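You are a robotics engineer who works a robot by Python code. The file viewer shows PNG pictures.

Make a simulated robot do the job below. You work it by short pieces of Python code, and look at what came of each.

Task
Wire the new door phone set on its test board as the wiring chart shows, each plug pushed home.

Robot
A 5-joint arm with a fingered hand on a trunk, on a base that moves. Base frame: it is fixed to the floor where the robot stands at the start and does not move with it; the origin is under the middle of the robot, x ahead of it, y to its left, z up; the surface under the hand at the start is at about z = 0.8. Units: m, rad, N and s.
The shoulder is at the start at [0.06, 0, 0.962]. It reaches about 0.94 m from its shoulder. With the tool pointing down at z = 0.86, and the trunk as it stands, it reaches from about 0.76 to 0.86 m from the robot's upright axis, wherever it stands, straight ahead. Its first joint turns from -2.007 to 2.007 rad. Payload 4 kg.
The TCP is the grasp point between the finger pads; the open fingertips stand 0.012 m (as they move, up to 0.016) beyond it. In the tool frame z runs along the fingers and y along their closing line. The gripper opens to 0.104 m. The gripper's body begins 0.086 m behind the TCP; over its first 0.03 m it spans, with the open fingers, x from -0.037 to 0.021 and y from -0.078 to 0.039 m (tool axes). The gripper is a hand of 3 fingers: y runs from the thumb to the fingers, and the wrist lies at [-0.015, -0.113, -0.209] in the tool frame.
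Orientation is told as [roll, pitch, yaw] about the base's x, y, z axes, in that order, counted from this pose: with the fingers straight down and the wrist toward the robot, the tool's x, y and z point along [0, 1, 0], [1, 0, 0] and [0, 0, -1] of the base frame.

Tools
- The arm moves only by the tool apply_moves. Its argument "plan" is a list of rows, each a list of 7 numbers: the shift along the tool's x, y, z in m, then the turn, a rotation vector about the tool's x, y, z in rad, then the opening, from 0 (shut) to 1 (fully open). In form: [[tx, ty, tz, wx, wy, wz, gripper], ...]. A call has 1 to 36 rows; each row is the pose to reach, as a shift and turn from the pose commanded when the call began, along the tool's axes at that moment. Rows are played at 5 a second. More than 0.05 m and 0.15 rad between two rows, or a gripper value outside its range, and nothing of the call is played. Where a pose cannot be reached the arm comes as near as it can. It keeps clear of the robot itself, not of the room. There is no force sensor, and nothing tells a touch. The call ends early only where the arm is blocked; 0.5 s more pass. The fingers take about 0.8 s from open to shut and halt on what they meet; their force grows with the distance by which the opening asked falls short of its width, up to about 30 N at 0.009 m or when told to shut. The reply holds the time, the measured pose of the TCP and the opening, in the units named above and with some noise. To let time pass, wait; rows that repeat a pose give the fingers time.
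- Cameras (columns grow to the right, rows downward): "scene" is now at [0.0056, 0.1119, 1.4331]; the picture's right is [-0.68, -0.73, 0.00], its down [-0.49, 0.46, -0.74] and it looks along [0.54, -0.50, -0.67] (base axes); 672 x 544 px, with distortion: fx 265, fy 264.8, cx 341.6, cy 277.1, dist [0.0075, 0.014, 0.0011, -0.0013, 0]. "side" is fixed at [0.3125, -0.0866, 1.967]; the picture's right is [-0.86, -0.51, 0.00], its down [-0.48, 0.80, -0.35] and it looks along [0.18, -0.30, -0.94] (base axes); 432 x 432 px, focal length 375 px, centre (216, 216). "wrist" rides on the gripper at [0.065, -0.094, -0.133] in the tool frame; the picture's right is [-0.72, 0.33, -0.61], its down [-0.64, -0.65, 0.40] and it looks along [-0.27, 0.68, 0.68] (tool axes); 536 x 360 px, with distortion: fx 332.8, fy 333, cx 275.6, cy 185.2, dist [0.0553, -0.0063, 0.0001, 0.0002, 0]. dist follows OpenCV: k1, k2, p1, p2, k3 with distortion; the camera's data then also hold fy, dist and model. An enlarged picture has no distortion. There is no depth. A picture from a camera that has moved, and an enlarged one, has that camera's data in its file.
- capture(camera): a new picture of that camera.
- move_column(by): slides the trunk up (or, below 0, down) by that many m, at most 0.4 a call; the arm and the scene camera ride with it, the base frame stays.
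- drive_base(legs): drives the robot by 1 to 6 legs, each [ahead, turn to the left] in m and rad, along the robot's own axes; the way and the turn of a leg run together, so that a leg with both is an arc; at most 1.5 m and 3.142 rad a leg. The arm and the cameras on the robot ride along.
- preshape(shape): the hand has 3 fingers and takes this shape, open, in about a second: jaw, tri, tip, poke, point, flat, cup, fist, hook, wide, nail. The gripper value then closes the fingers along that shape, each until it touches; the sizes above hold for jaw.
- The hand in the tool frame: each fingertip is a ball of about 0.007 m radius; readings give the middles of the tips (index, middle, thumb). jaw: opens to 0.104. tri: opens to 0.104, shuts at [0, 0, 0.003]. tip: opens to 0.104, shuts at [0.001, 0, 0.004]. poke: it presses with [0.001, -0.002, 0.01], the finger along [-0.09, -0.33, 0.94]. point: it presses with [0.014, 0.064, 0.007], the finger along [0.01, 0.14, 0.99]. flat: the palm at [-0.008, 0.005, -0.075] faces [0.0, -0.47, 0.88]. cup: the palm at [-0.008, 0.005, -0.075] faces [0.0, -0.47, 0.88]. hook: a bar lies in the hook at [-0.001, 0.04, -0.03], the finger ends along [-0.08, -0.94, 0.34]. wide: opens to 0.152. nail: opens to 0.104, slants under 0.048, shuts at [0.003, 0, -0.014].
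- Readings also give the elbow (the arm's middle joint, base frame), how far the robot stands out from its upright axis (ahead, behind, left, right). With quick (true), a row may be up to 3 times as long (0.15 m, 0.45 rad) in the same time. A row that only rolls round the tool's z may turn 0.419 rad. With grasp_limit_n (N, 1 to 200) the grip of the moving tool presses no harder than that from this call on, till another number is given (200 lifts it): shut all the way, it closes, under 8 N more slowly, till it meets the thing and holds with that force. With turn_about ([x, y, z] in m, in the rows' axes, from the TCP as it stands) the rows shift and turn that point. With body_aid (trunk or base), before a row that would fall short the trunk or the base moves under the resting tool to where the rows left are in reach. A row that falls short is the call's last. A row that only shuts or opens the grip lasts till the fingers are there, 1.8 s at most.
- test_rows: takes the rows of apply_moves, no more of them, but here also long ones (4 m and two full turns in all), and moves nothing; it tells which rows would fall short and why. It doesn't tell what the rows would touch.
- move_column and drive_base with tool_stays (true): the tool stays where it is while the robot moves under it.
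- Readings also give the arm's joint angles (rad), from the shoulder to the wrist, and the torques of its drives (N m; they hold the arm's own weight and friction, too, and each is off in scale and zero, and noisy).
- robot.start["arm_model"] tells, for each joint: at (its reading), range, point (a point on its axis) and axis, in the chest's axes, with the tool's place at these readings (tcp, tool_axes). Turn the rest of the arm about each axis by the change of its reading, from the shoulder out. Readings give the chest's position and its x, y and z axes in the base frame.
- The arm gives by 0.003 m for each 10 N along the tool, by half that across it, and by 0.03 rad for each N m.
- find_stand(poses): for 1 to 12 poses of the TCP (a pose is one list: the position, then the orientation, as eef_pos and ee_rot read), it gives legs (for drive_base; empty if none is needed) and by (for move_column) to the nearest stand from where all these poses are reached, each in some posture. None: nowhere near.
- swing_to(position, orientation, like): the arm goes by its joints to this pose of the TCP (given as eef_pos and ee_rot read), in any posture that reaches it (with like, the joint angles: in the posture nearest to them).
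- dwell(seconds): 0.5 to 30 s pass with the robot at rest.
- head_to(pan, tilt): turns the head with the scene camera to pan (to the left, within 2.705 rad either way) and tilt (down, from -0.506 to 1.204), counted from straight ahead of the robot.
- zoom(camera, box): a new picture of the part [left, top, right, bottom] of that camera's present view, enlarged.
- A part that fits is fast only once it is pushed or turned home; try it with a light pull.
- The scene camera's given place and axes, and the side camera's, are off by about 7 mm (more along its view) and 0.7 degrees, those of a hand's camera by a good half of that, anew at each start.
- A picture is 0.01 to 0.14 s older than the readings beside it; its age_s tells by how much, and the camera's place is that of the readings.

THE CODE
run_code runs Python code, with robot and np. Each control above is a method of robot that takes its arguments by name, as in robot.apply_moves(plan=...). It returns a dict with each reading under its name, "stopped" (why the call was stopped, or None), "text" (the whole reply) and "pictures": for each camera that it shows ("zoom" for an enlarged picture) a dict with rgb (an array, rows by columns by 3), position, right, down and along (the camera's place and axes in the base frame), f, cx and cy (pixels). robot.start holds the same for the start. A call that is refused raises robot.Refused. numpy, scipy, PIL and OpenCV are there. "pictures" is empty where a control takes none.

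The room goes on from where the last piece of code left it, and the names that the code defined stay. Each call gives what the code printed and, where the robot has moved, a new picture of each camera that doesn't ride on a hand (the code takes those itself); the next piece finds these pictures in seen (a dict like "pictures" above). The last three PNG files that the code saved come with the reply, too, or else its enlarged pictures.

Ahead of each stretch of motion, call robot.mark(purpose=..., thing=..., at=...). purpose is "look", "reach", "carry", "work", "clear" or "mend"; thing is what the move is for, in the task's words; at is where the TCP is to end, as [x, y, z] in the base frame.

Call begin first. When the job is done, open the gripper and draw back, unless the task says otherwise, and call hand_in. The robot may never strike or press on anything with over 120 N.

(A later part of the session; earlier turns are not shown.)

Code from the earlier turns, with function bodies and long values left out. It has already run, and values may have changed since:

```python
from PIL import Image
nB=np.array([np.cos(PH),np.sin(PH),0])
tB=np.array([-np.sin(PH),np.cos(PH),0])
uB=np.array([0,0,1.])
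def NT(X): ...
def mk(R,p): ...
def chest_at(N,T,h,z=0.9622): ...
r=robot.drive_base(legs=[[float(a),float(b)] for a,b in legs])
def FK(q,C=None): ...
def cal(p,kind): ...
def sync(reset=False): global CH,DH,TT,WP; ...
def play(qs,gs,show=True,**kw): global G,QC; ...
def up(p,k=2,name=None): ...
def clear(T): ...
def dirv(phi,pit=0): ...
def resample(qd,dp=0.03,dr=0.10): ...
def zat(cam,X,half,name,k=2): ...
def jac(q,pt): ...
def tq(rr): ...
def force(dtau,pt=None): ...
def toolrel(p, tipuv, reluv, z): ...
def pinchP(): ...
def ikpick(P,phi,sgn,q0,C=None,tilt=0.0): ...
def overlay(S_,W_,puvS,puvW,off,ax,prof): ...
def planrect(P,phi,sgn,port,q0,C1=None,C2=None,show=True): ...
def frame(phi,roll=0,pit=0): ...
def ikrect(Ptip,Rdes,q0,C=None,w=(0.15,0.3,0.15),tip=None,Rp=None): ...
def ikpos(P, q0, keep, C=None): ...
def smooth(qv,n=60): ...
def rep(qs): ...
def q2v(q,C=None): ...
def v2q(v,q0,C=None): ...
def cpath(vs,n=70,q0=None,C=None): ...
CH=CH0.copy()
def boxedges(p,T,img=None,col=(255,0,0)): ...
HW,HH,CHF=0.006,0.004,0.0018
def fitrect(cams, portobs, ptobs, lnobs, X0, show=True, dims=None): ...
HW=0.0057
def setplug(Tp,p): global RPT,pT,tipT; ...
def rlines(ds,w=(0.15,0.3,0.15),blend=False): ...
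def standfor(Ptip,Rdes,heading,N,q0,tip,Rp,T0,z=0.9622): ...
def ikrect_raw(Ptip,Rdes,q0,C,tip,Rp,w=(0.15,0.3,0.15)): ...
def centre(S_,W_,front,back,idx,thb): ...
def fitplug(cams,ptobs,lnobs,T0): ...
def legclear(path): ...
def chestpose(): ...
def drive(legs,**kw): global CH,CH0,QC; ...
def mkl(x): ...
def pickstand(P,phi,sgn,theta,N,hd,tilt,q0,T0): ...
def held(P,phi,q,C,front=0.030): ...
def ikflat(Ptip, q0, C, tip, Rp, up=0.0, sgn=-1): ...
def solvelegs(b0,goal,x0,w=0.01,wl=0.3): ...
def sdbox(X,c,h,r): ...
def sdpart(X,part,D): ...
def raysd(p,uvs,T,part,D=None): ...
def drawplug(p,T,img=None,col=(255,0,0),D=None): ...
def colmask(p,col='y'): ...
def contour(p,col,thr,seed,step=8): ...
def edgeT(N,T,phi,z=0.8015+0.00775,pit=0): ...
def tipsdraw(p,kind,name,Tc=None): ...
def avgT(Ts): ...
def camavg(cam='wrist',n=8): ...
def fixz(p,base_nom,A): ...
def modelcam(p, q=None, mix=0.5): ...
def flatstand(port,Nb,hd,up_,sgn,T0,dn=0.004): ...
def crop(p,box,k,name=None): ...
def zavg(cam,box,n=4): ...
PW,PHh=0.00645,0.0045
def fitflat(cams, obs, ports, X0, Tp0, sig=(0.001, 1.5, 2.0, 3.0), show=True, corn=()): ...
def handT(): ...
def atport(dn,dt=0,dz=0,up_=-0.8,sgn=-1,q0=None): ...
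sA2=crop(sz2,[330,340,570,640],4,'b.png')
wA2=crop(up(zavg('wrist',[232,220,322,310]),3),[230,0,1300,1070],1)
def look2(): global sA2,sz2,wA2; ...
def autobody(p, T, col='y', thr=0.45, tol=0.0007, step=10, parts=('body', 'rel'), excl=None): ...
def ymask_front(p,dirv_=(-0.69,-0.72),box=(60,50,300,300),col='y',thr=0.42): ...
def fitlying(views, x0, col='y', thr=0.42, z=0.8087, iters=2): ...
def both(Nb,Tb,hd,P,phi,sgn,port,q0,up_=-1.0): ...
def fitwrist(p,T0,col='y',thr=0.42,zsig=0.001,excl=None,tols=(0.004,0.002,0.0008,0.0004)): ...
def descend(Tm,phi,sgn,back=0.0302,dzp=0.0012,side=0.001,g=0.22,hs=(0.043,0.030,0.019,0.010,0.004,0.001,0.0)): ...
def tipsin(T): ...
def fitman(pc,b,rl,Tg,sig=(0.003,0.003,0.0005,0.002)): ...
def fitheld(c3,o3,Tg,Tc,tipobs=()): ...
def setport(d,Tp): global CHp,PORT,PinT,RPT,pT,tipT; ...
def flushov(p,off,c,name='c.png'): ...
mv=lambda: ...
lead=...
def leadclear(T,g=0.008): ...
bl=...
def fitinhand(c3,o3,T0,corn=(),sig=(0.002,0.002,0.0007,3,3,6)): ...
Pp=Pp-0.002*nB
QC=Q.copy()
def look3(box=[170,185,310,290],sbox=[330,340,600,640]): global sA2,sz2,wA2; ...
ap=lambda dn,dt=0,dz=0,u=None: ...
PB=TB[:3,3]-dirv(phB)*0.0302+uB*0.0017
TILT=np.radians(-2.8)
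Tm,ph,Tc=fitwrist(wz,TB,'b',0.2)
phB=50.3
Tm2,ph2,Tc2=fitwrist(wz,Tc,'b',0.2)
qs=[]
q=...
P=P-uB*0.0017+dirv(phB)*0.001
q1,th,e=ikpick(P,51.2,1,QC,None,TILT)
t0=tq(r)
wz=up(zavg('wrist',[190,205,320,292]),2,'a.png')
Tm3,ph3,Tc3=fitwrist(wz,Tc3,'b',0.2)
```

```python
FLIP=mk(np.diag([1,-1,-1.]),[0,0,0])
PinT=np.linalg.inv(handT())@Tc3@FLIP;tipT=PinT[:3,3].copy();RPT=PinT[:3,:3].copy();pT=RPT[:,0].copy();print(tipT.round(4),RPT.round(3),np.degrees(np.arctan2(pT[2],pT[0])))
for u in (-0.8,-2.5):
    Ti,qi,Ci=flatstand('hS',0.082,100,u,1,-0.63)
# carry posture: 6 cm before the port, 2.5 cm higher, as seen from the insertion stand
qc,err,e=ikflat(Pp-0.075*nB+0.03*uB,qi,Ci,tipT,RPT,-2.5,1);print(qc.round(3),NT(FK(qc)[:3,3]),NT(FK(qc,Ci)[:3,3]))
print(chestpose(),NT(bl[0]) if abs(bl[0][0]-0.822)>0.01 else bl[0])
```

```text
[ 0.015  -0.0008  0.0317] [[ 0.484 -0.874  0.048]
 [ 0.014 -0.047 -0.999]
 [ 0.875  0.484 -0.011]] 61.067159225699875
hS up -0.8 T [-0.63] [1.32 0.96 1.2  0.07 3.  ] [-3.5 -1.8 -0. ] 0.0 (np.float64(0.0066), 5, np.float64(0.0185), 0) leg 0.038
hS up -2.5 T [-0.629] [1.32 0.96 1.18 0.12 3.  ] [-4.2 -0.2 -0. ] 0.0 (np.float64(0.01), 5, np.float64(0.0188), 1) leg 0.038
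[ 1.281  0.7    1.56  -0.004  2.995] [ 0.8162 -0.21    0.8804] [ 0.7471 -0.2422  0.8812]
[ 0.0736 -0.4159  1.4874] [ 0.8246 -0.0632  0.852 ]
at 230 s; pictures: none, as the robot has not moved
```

```python
qc,err,e=ikflat(Pp-0.125*nB-0.01*tB+0.035*uB,qi,Ci,tipT,RPT,-1.5,1);print(qc.round(3),NT(FK(qc)[:3,3]),NT(FK(qc,Ci)[:3,3]))
vs=[];q=QC
for bk,h in [(0.0005,0.003),(0.010,0.012),(0.036,0.030)]:
    q,th,e=ikpick(P-dirv(phB)*bk+uB*h,51.2,1,q,None,TILT);vs.append(q2v(q))
ve=q2v(qc);vm=ve.copy();vm[:3]=vs[-1][:3]*0.35+ve[:3]*0.65;vm[2]=0.878;vm[3:]=vs[-1][3:]*0.75+ve[3:]*0.25
qd=cpath(vs+[vm,ve],120);qs=[qd[1],qd[3]]+resample(qd[3:],0.022,0.105);rep(qs)
ld=np.concatenate([np.linspace(a,b,6) for a,b in zip(lead,lead[1:])])
print([leadclear(FK(q),0.0)[0] for q in qs]);print([round(np.linalg.norm(ld-(FK(q)@np.r_[tipT,1])[:3],axis=1).min(),3) for q in qs])
b0=chestpose();L,path=solvelegs(b0,np.array([0.082,Ti,np.radians(100)]),[[-0.215,0.26]])
for b in path[::3]:
    T=FK(qc,chest_at(b[0],b[1],np.degrees(b[2])));print(NT(T[:3,3]).round(3),clear(T),leadclear(T)[0])
```

```text
[ 1.263  0.576  1.781 -0.119  2.995] [ 0.7653 -0.2075  0.8849] [ 0.6972 -0.2528  0.8856]
23 rows; min table 0.0013 min board 0.0358
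[[0.803, -0.193, 0.813], [0.789, -0.211, 0.831], [0.775, -0.217, 0.865], [0.771, -0.213, 0.88], [0.768, -0.211, 0.882], [0.767, -0.209, 0.884], [0.766, -0.208, 0.885], [0.765, -0.208, 0.885], [0.765, -0.208, 0.885]]
[np.float64(0.0), np.float64(0.0007), np.float64(0.0057), np.float64(0.0082), np.float64(0.0184), np.float64(0.0241), np.float64(0.0299), np.float64(0.0354), np.float64(0.0386), np.float64(0.0394), np.float64(0.0396), np.float64(0.0397), np.float64(0.0397), np.float64(0.0396), np.float64(0.0393), np.float64(0.039), np.float64(0.0387), np.float64(0.0383), np.float64(0.038), np.float64(0.0377), np.float64(0.0374), np.float64(0.0371), np.float64(0.0369)]
[np.float64(0.045), np.float64(0.04), np.float64(0.031), np.float64(0.021), np.float64(0.012), np.float64(0.01), np.float64(0.018), np.float64(0.026), np.float64(0.033), np.float64(0.036), np.float64(0.038), np.float64(0.04), np.float64(0.042), np.float64(0.044), np.float64(0.045), np.float64(0.045), np.float64(0.046), np.float64(0.047), np.float64(0.047), np.float64(0.047), np.float64(0.047), np.float64(0.047), np.float64(0.047)]
legs [[-0.214, 0.257]] end [ 0.083 -0.629  1.744] N range 0.071 0.083 legclear 0.037 head [86.2 99.9]
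[ 0.76  -0.212  0.886] (np.float64(0.0438), 5, np.float64(0.0869), 1) 0.0376
[ 0.746 -0.219  0.886] (np.float64(0.0438), 5, np.float64(0.1009), 1) 0.0494
[ 0.732 -0.228  0.886] (np.float64(0.0438), 5, np.float64(0.1144), 0) 0.0615
[ 0.719 -0.237  0.886] (np.float64(0.0438), 5, np.float64(0.1273), 0) 0.0739
[ 0.707 -0.247  0.886] (np.float64(0.0438), 5, np.float64(0.1398), 0) 0.0866
at 230 s; pictures: none, as the robot has not moved
```

```python
vs=[];q=QC
for bk,h in [(0.0005,0.003),(0.012,0.011),(0.048,0.027)]:
    q,th,e=ikpick(P-dirv(phB)*bk+uB*h,51.2,1,q,None,TILT);vs.append(q2v(q))
qc,err,e=ikflat(Pp-0.125*nB-0.02*tB+0.035*uB,qi,Ci,tipT,RPT,-1.5,1)
ve=q2v(qc);vm=ve.copy();vm[:3]=vs[-1][:3]*0.5+ve[:3]*0.5;vm[2]=0.876;vm[3:]=vs[-1][3:]*0.75+ve[3:]*0.25
qd=cpath(vs+[vm,ve],120);qs=[qd[1],qd[3]]+resample(qd[3:],0.022,0.11);rep(qs)
print(min(round(np.linalg.norm(ld-(FK(q)@np.r_[tipT,1])[:3],axis=1).min(),3) for q in qs))
robot.mark(purpose='carry',thing='blue plug to hub port STREET',at=[float(x) for x in Pp-0.03*nB])
play(qs,0);print(sync())
wz=up(zavg('wrist',[190,205,320,292]),2,None);Th=handT()@PinT
Image.fromarray(drawplug(cal(wz,'wrist'),Th)).save('a.png')
sz=zat('side',Th[:3,3]-0.02*Th[:3,0],36,None);Image.fromarray(drawplug(cal(sz,'side'),Th)).save('b.png')
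```

```text
23 rows; min table 0.0014 min board 0.0358
[[0.803, -0.193, 0.813], [0.788, -0.212, 0.827], [0.771, -0.228, 0.858], [0.768, -0.224, 0.877], [0.766, -0.222, 0.881], [0.764, -0.219, 0.884], [0.763, -0.218, 0.885], [0.763, -0.217, 0.885], [0.763, -0.217, 0.885]]
0.018
t 235.3 stopped None NT [ 0.7635 -0.217   0.8844] w 0.0122 tips [[0.0007, 0.011, 0.0042], [-0.0086, -0.0026, -0.0561], [0.0003, -0.012, 0.0037]] q [ 1.276  0.567  1.798 -0.124  2.995] tq [ -0.5  -15.58  -5.11  -0.82  -0.35] chest z 0.962 
 q err [ 0.0012  0.0008 -0.0003  0.0028  0.    ]
([[0.0019, 0.0019, -0.0009], [0.002, 0.0012, -0.0011]], array([0.0024, 0.0014, 0.0006]))
at 235 s; pictures: scene, side, a.png, b.png
```

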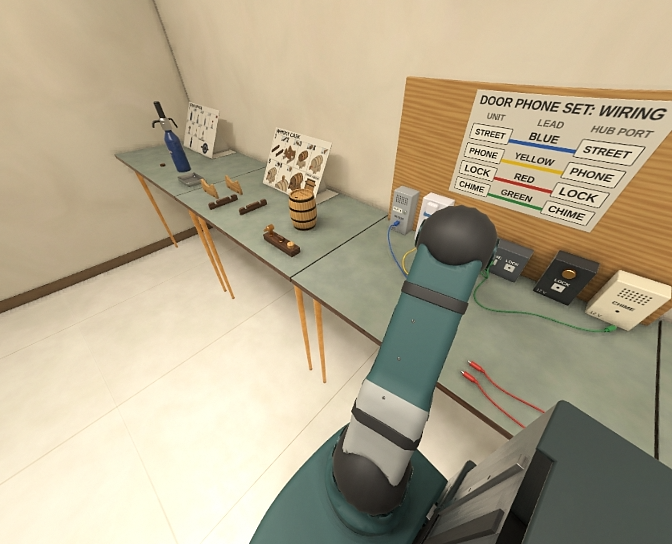

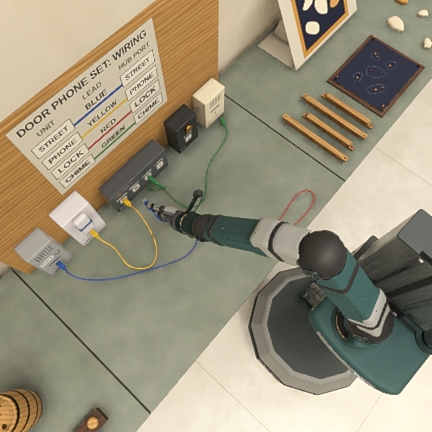

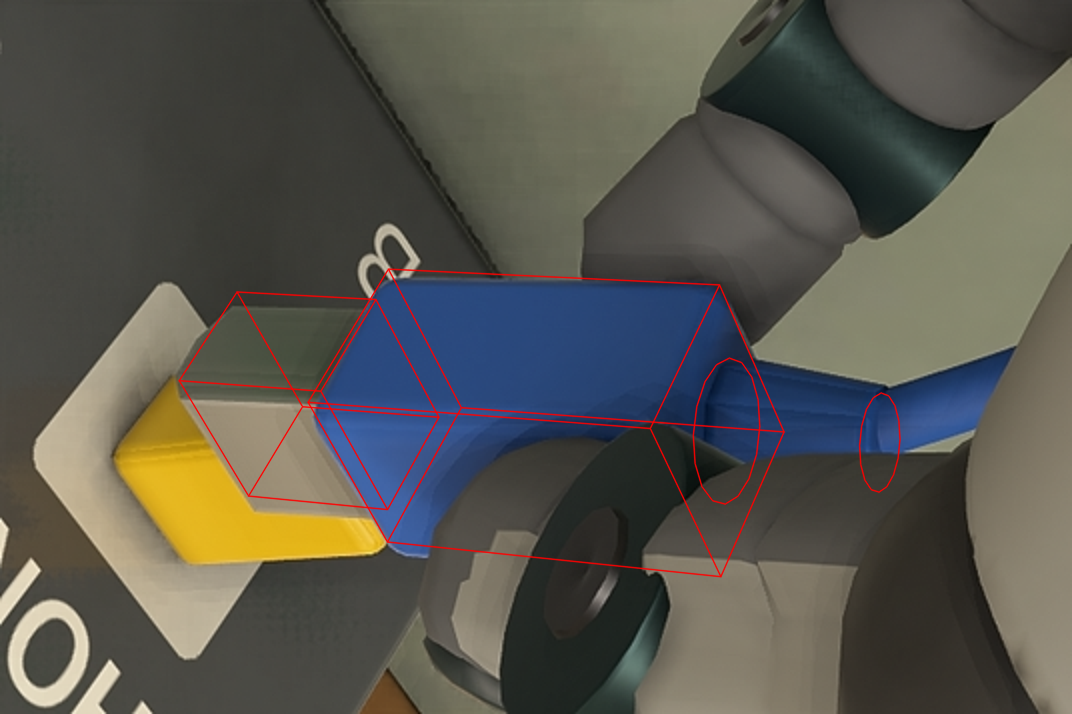

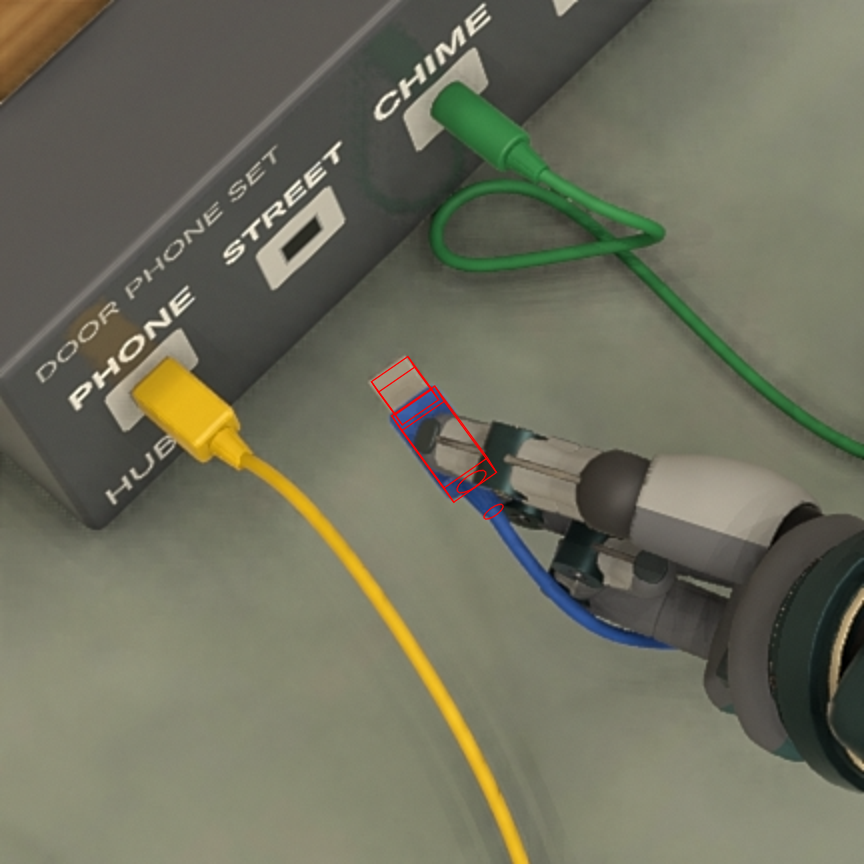

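```python
cw=cal(wz,'wrist');szc=crop(sz,[330,320,570,560],4,None);cs_=cal(szc,'side')
def inhand(cw,cs_,T0,corn,col='b',thr=0.2,exw=None,exs=None):
    T=T0
    for tol in (0.001,0.0005):
        uw=autobody(cw,T,col,thr,tol,8,excl=exw);us=autobody(cs_,T,col,thr,0.0012,8,excl=exs)
        PinT=fitinhand([(cw,0),(cs_,1)],[(0,'all',uw,2e-4),(1,'all',us,5e-4)],T0,corn);T=handT()@PinT
    print(len(uw),len(us));return PinT
corn=[(0,[-CHF,-HW,-HH],(234,306),1.5e-4),(0,[-CHF,-HW,HH],(181,400),1.5e-4),(0,[-CHF,HW,HH],(252,511),1.5e-4)]
PinT=inhand(cw,cs_,Th,corn,exw=lambda c:(c[:,0]>430)&(c[:,1]>400)&(c[:,0]<760))
tipT=PinT[:3,3].copy();RPT=FK(QC)[:3,:3].T@handT()[:3,:3]@PinT[:3,:3];pT=RPT[:,0].copy();print(tipT.round(4),np.degrees(np.arctan2(pT[2],pT[0])))
for u in (0.5,-0.8,-2.5):
    Ti,qi,Ci=flatstand('hS',0.082,100,u,1,-0.63)
```

```text
[ 0.2  0.6 -0.3] [-1.3 -1.6  0.8] [-0.0003  0.0005] rms 0.68
tip in plug frame mm (along, up, across) [-31.3  -1.7 -11.9]
tip in plug frame mm (along, up, across) [-31.6  -1.   11.1]
[-0.   0.3 -0.1] [-1.7 -1.4  0.9] [0.0001 0.0004] rms 0.6
tip in plug frame mm (along, up, across) [-31.1  -1.3 -12.1]
tip in plug frame mm (along, up, across) [-31.4  -0.8  10.9]
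110 107
[ 0.0142 -0.0015  0.032 ] 62.00080101761302
hS up 0.5 T [-0.615] [1.34 0.94 1.24 0.02 3.  ] [-4.6 -4.2  0. ] 0.0 (np.float64(0.0034), 5, np.float64(0.0182), 0) leg 0.041
hS up -0.8 T [-0.614] [1.34 0.94 1.23 0.05 3.  ] [-5.1 -3.   0. ] 0.0 (np.float64(0.006), 5, np.float64(0.0185), 0) leg 0.041
hS up -2.5 T [-0.613] [1.34 0.94 1.21 0.1  3.  ] [-5.8 -1.4  0. ] 0.0 (np.float64(0.0094), 5, np.float64(0.0187), 1) leg 0.041
at 235 s; pictures: a.png, b.png
```

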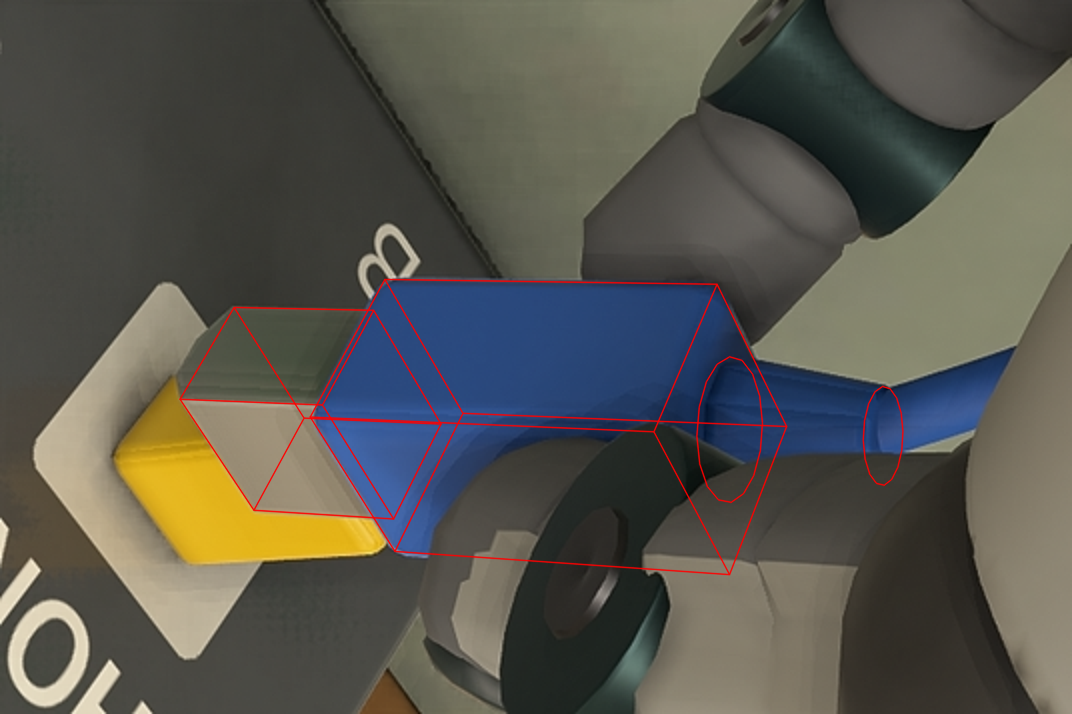

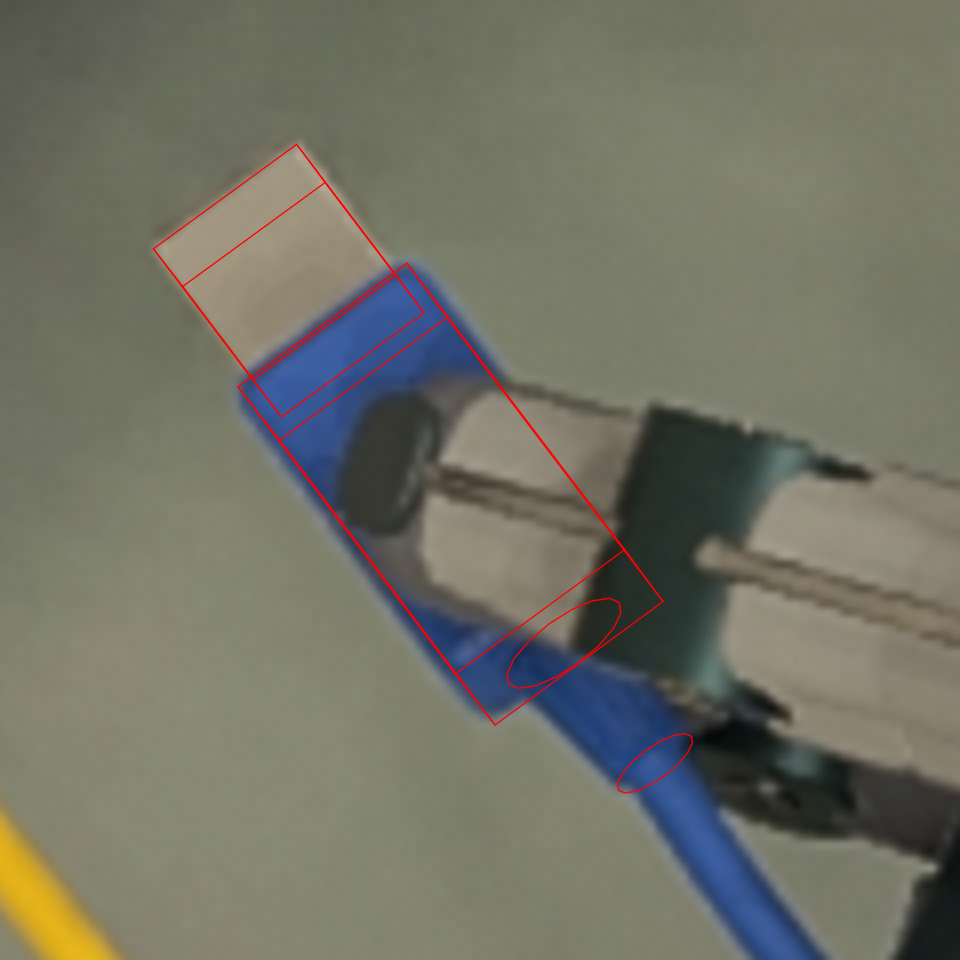

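```python
b0=chestpose();L,path=solvelegs(b0,np.array([0.080,-0.615,np.radians(100)]),[[-0.2,0.26]])
drive(L);sync()
PORT=Pp.copy();CHp=CH.copy();UP=-0.8
q1,err=atport(-0.020,0,0.001,UP,1);print(err.round(1))
qm=atport(-0.05,-0.003,0.012,UP,1)[0]
qs=resample(cpath([q2v(qm),q2v(q1)]),0.025,0.1);rep(qs)
play(qs,0);print(sync())
look3()
```

```text
legs [[-0.2, 0.256]] end [ 0.082 -0.615  1.743] N range 0.071 0.082 legclear 0.041 head [86.2 99.9]
t 237.0 stopped None NT [ 0.7002 -0.2487  0.8838] w 0.0122 tips [[0.0007, 0.011, 0.0042], [-0.0086, -0.0026, -0.0561], [0.0003, -0.012, 0.0037]] q [ 1.274  0.567  1.796 -0.122  2.993] tq [ -0.04 -15.45  -5.65  -0.76  -0.3 ] chest z 0.9609 base [ 0.0816 -0.615 ] 99.8 q-QC [-0.0008  0.0008 -0.0023  0.0048 -0.002 ]
([[0.0001, 0.0029, 0.0014], [0.0002, 0.002, -0.0003]], array([0.0001, 0.0023, 0.0006]))
[-5.1 -3.   0.6]
6 rows; min table 0.0078 min board 0.0445
[[0.712, -0.248, 0.881], [0.773, -0.245, 0.861], [0.802, -0.241, 0.851]]
t 238.6 stopped None NT [ 0.8013 -0.2449  0.8505] w 0.0108 tips [[0.0007, 0.011, 0.0042], [-0.0086, -0.0026, -0.0561], [0.0003, -0.012, 0.0037]] q [ 1.325  0.86   1.375 -0.009  2.991] tq [ -0.29 -19.54  -6.13  -0.78  -0.24] chest z 0.9609 
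 q err [-0.      0.0005 -0.0036  0.0041 -0.004 ]
([[-0.0004, 0.0029, 0.0011], [-0.0012, -0.0007, 0.0005]], array([0.0007, 0.0015, 0.0021]))
at 239 s; pictures: scene, side, a.png, b.png
```

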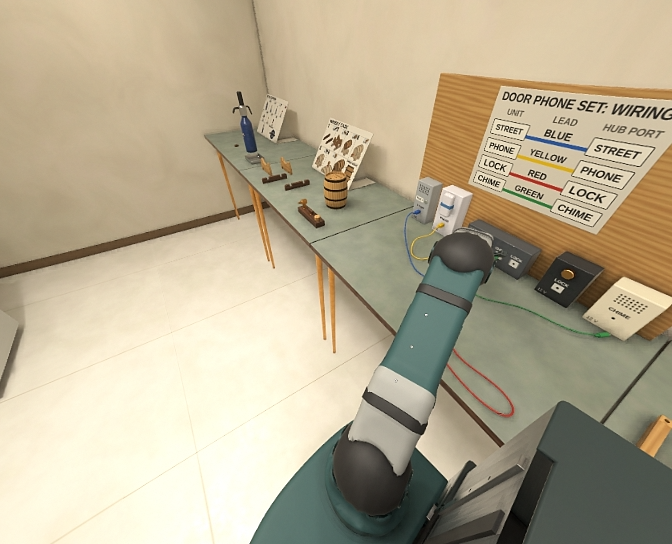

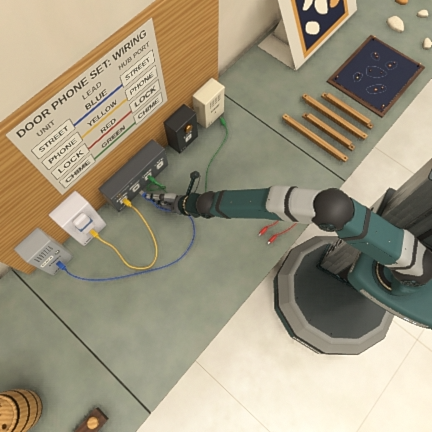

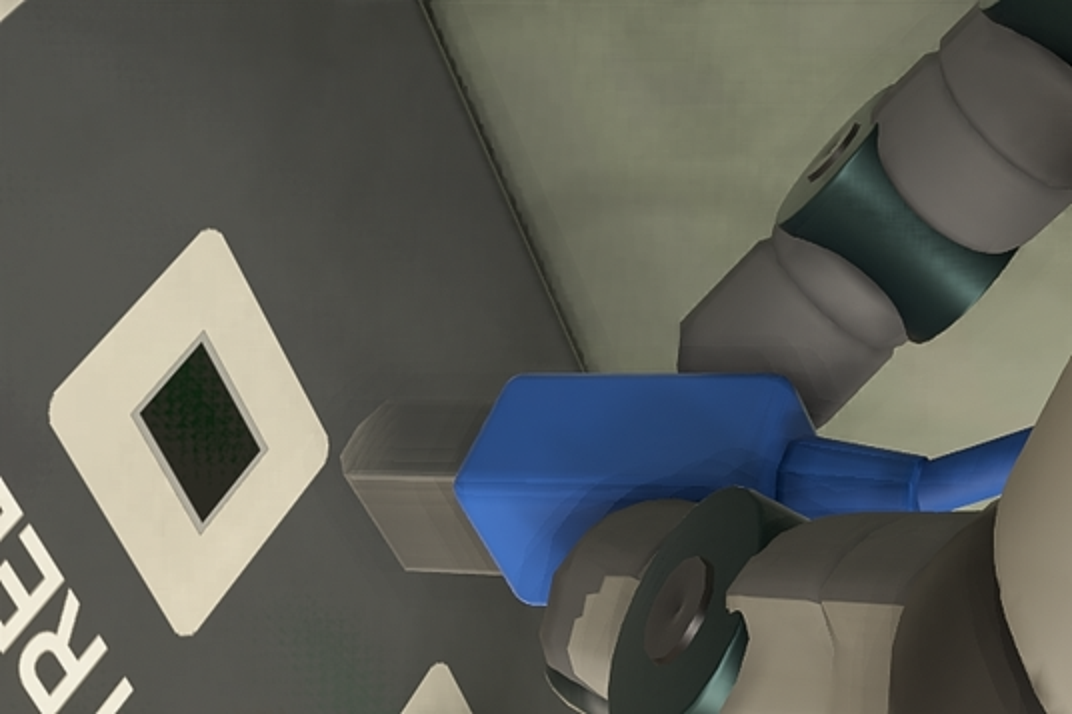

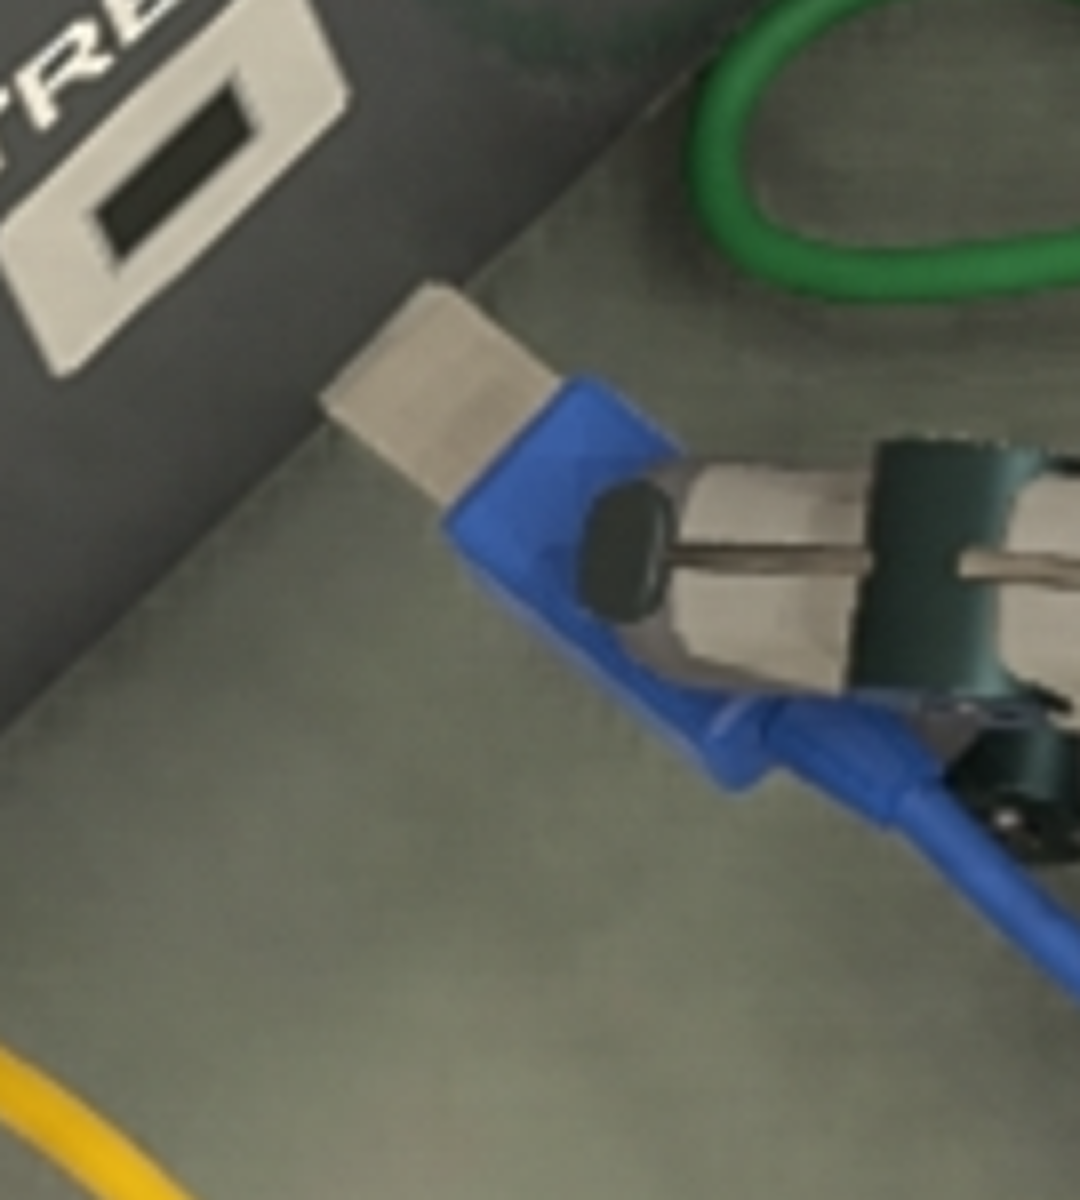

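```python
PORTS=[(230,85),(254,130),(121,260),(96,214)]
def fitB(pw,corn,scorn=(),exw=None,exs=None,T0=None,PS=None,sig=(0.001,1.5,2.0,3.0)):
    cw=cal(wA2,'wrist');cs_=cal(sA2,'side');T0=handT()@PinT if T0 is None else T0;T=T0;cs2=cs_
    for tol in (0.0008,0.0005):
        uw=autobody(cw,T,'b',0.2,tol,8,excl=exw);us=autobody(cs_,T,'b',0.2,0.0018,10,excl=exs)
        d,T,c=fitflat([(cw,0),(cs_,1)],[(0,'all',uw,2e-4),(1,'all',us,6e-4)],[(0,pw),(1,PORTS if PS is None else PS)],Pp,T0,sig=sig,corn=list(corn)+list(scorn))
    return d,T,c
exw=lambda c:((c[:,0]>535)&(c[:,1]>490)&(c[:,0]<830))|((c[:,1]>505)&(c[:,0]>800))|(c[:,0]>925)
exs=lambda c:((c[:,0]>560)&(c[:,1]>445)&(c[:,1]<760)&(c[:,1]<0.85*c[:,0]+150))|(c[:,0]>890)
d,Tp,c=fitB([(139,414),(203,342),(261,450),(202,522)],[(0,[-CHF,-HW,-HH],(390,400),2e-4),(0,[-CHF,-HW,HH],(346,477),1.5e-4),(0,[-CHF,HW,HH],(405,570),1.5e-4)],[(1,[-CHF,HW,HH],(323,403),3e-4),(1,[-CHF,-HW,HH],(443,283),3e-4)],exw,exs)
print(PW,PHh,HW,HH,CHF)
```

```text
port [ 0.8575 -0.2379  0.8512] rms 0.56 max 3.1 9 shift in hand mm/deg [-0.1  0.   0.5] [ 0.5 -0.3  0.9] cam off [0.4 1.2]
port-tip mm [21.42 -0.73 -3.13] +- [0.12 0.12 0.13] roll,pitch(down+),yaw [-4.7 -3.2  1.6] +- [0.6 0.2 0.2]
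port [ 0.8575 -0.2379  0.8512] rms 0.56 max 3.1 9 shift in hand mm/deg [-0.1  0.   0.5] [ 0.5 -0.3  0.9] cam off [0.4 1.2]
port-tip mm [21.42 -0.73 -3.13] +- [0.12 0.12 0.13] roll,pitch(down+),yaw [-4.7 -3.2  1.6] +- [0.6 0.2 0.2]
0.00645 0.0045 0.0057 0.004 0.0018
at 239 s; pictures: a.png, b.png
```

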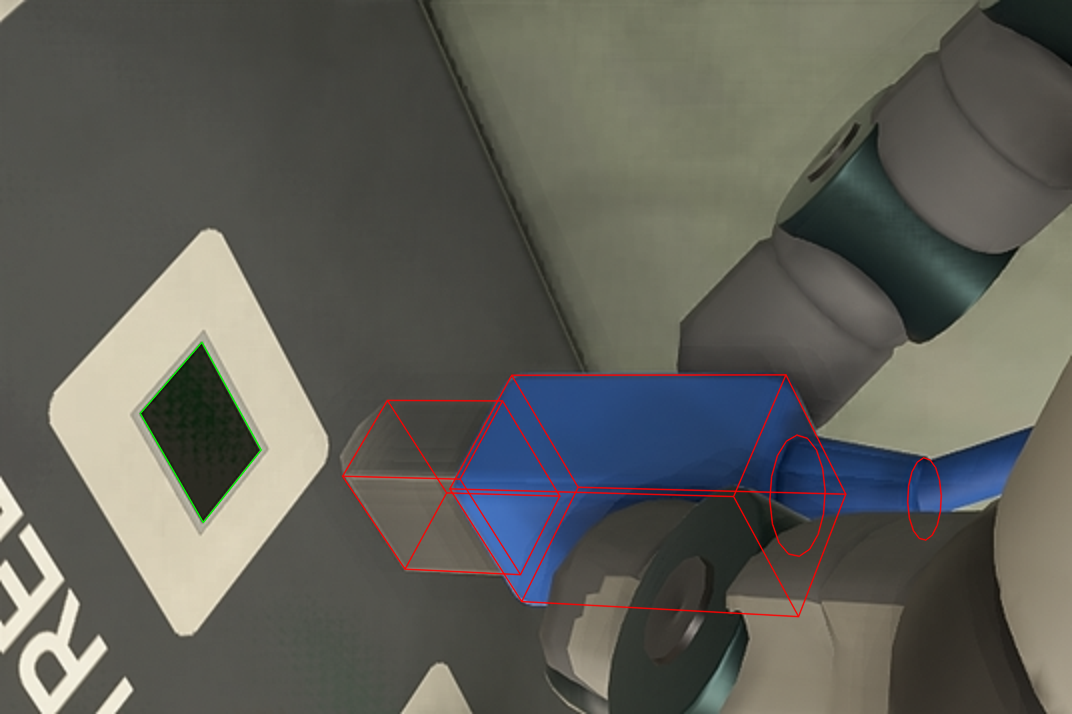

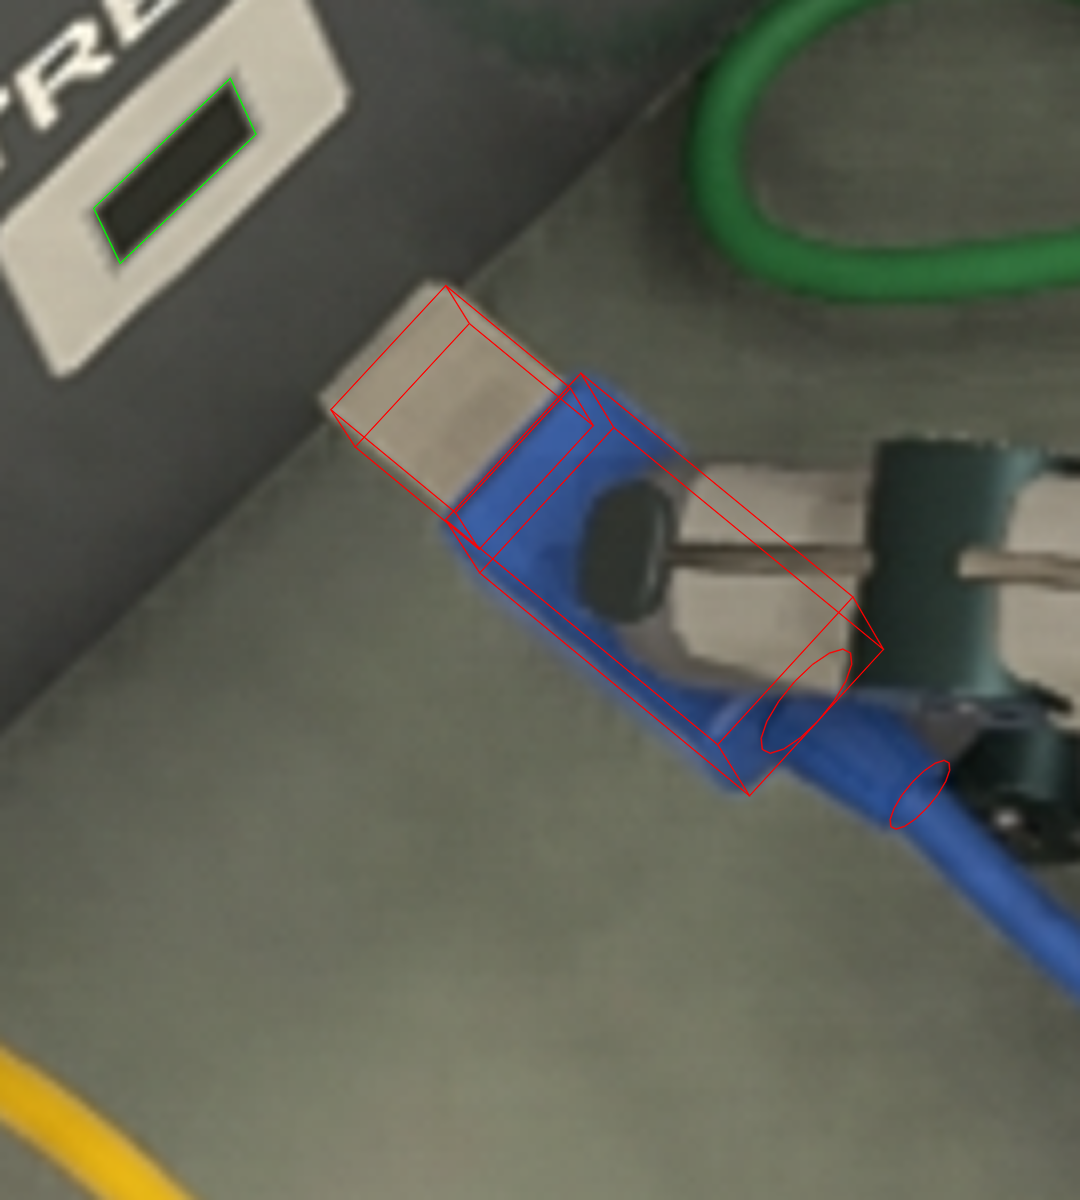

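```python
setport(d,Tp)
qs=[ap(-0.014,0,0.001),ap(-0.007),ap(-0.003)];print(atport(-0.003,0,0,UP,1)[1].round(1),clear(FK(qs[-1])))
play(qs,0);print(sync());TQ0=tq(r)
look3()
```

```text
[-4.7 -3.3  1.1] (np.float64(0.0047), 5, np.float64(0.0263), 0)
t 239.6 stopped None NT [ 0.8205 -0.2425  0.8456] w 0.0102 tips [[0.0007, 0.011, 0.0042], [-0.0086, -0.0026, -0.0561], [0.0006, -0.0128, 0.003]] q [1.333 0.915 1.283 0.031 2.991] tq [ -0.41 -19.36  -6.25  -0.82  -0.33] chest z 0.9609 
 q err [-0.0015  0.0033 -0.0046  0.0053 -0.004 ]
([[0.0003, 0.0018, 0.0006], [0.0001, 0.0018, -0.0013]], array([-0.0002,  0.0022,  0.0021]))
at 240 s; pictures: scene, side, a.png, b.png
```

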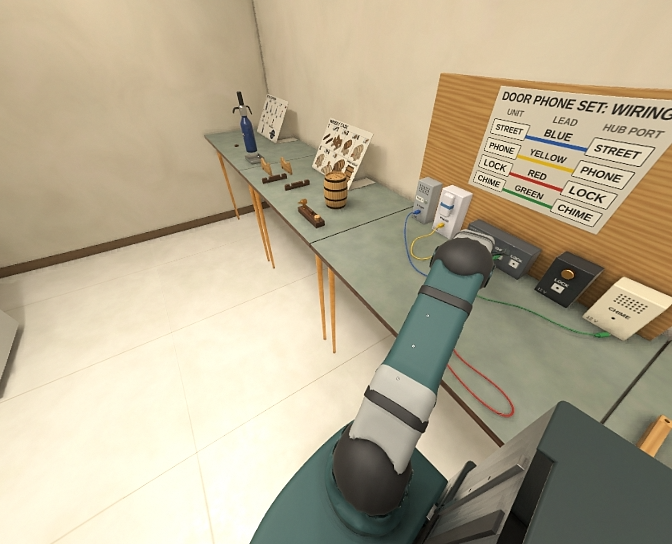

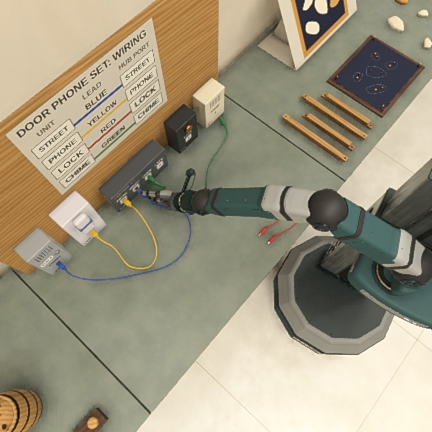

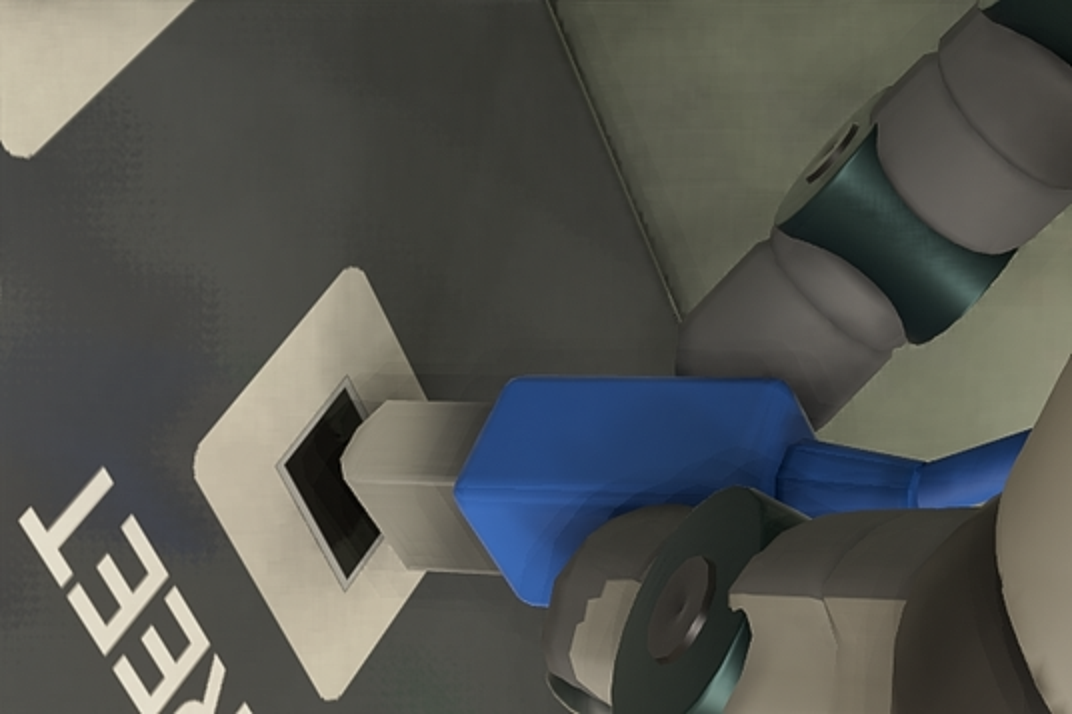

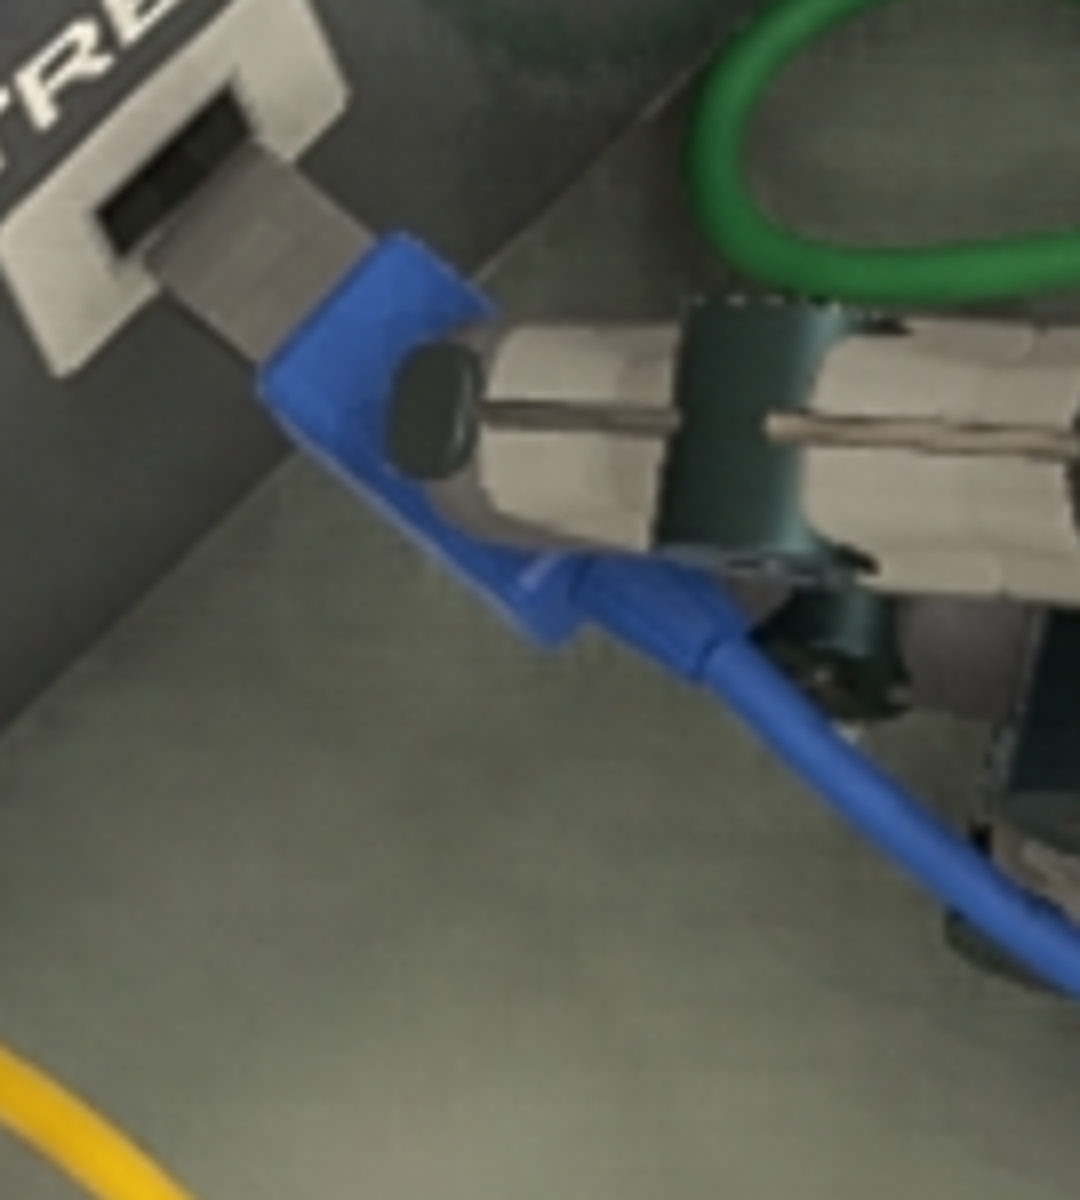

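```python
exs=lambda c:((c[:,0]>375)&(c[:,1]>305)&(c[:,1]<620)&(c[:,1]<0.85*c[:,0]+165))|(c[:,0]>705)
d,Tp,c=fitB([(285,466),(346,387),None,(345,579)],[(0,[-CHF,-HW,-HH],(388,400),2e-4),(0,[-CHF,-HW,HH],(345,478),1.5e-4),(0,[-CHF,HW,HH],(404,570),1.5e-4)],[(1,[-CHF,HW,HH],(146,266),3e-4),(1,[-CHF,-HW,HH],(262,146),3e-4)],exw,exs,PS=[(230,85),None,(121,260),(96,214)])
```

```text
port [ 0.8582 -0.2392  0.8512] rms 0.48 max 2.5 9 shift in hand mm/deg [0.2 0.3 0. ] [-1.1  0.4 -0.2] cam off [ 0.8 -0.3]
port-tip mm [ 2.69 -0.53  0.7 ] +- [0.12 0.13 0.14] roll,pitch(down+),yaw [-5.9 -2.9  0.8] +- [0.6 0.2 0.2]
port [ 0.8582 -0.2392  0.8512] rms 0.48 max 2.5 9 shift in hand mm/deg [0.2 0.3 0. ] [-1.1  0.4 -0.2] cam off [ 0.8 -0.3]
port-tip mm [ 2.69 -0.53  0.7 ] +- [0.12 0.13 0.14] roll,pitch(down+),yaw [-5.9 -2.9  0.8] +- [0.6 0.2 0.2]
at 240 s; pictures: a.png, b.png
```

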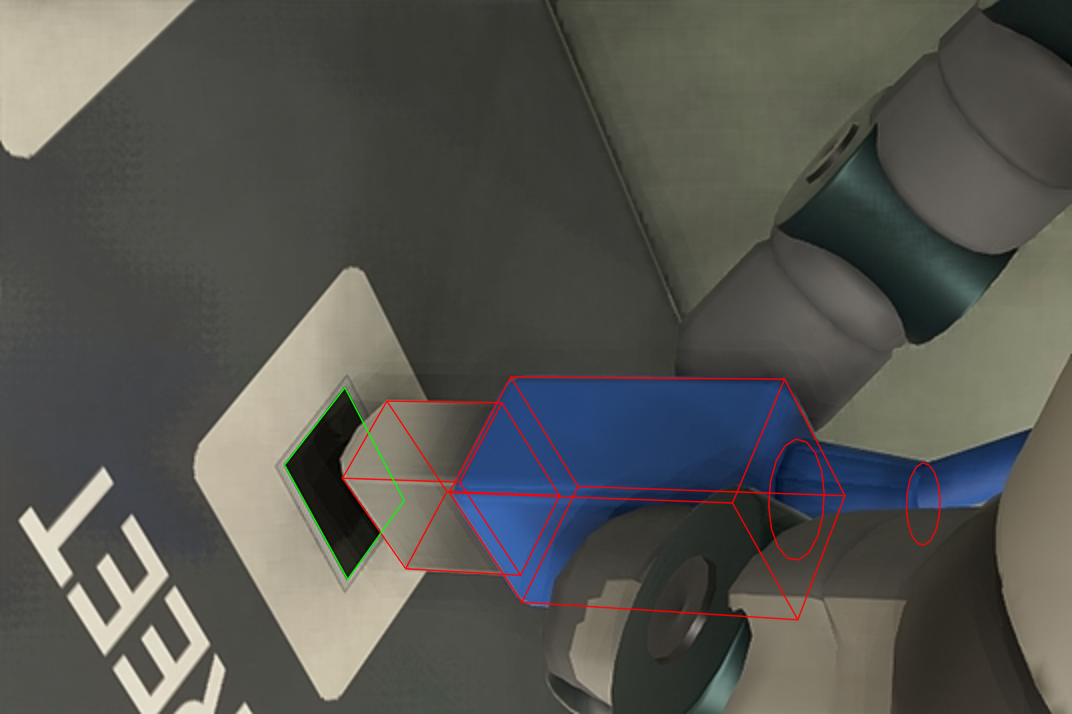

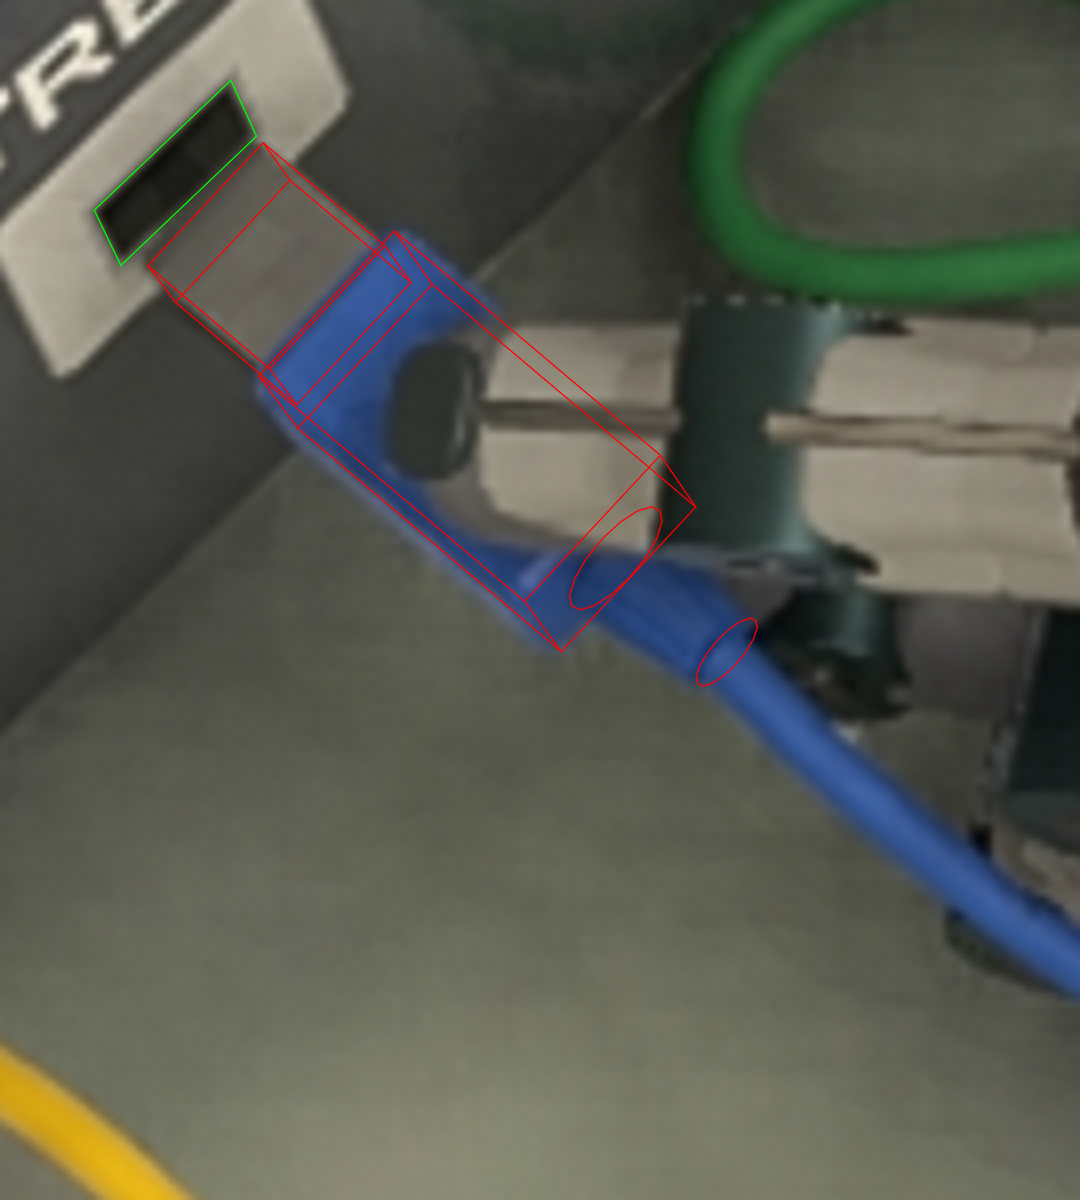

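```python
setport(d,Tp)
robot.mark(purpose='work',thing='blue plug into hub port STREET',at=[float(x) for x in FK(ap(0.005))[:3,3]])
qs=[ap(-0.002),ap(-0.0005),ap(0.001),ap(0.0025,0,0.0002),ap(0.0035,0,0.0005)]
play(qs,0,grasp_limit_n=12);print(sync(),NT(force(tq(r)-TQ0)))
look3()
```

```text
t 241.1 stopped None NT [ 0.826  -0.2445  0.848 ] w 0.0099 tips [[0.0007, 0.011, 0.0042], [-0.0082, -0.003, -0.0566], [0.0006, -0.0128, 0.003]] q [1.339 0.927 1.257 0.047 2.99 ] tq [ -0.11 -20.42  -6.99  -1.04  -0.31] chest z 0.9609 
 q err [ 0.0011  0.001   0.0011  0.004  -0.005 ]
([[-0.0006, 0.0018, 0.0009], [-0.0009, 0.0003, -0.0001]], array([-0.0019,  0.0035,  0.001 ])) [-0.1441  0.3469 -1.3   ]
at 241 s; pictures: scene, side, a.png, b.png
```

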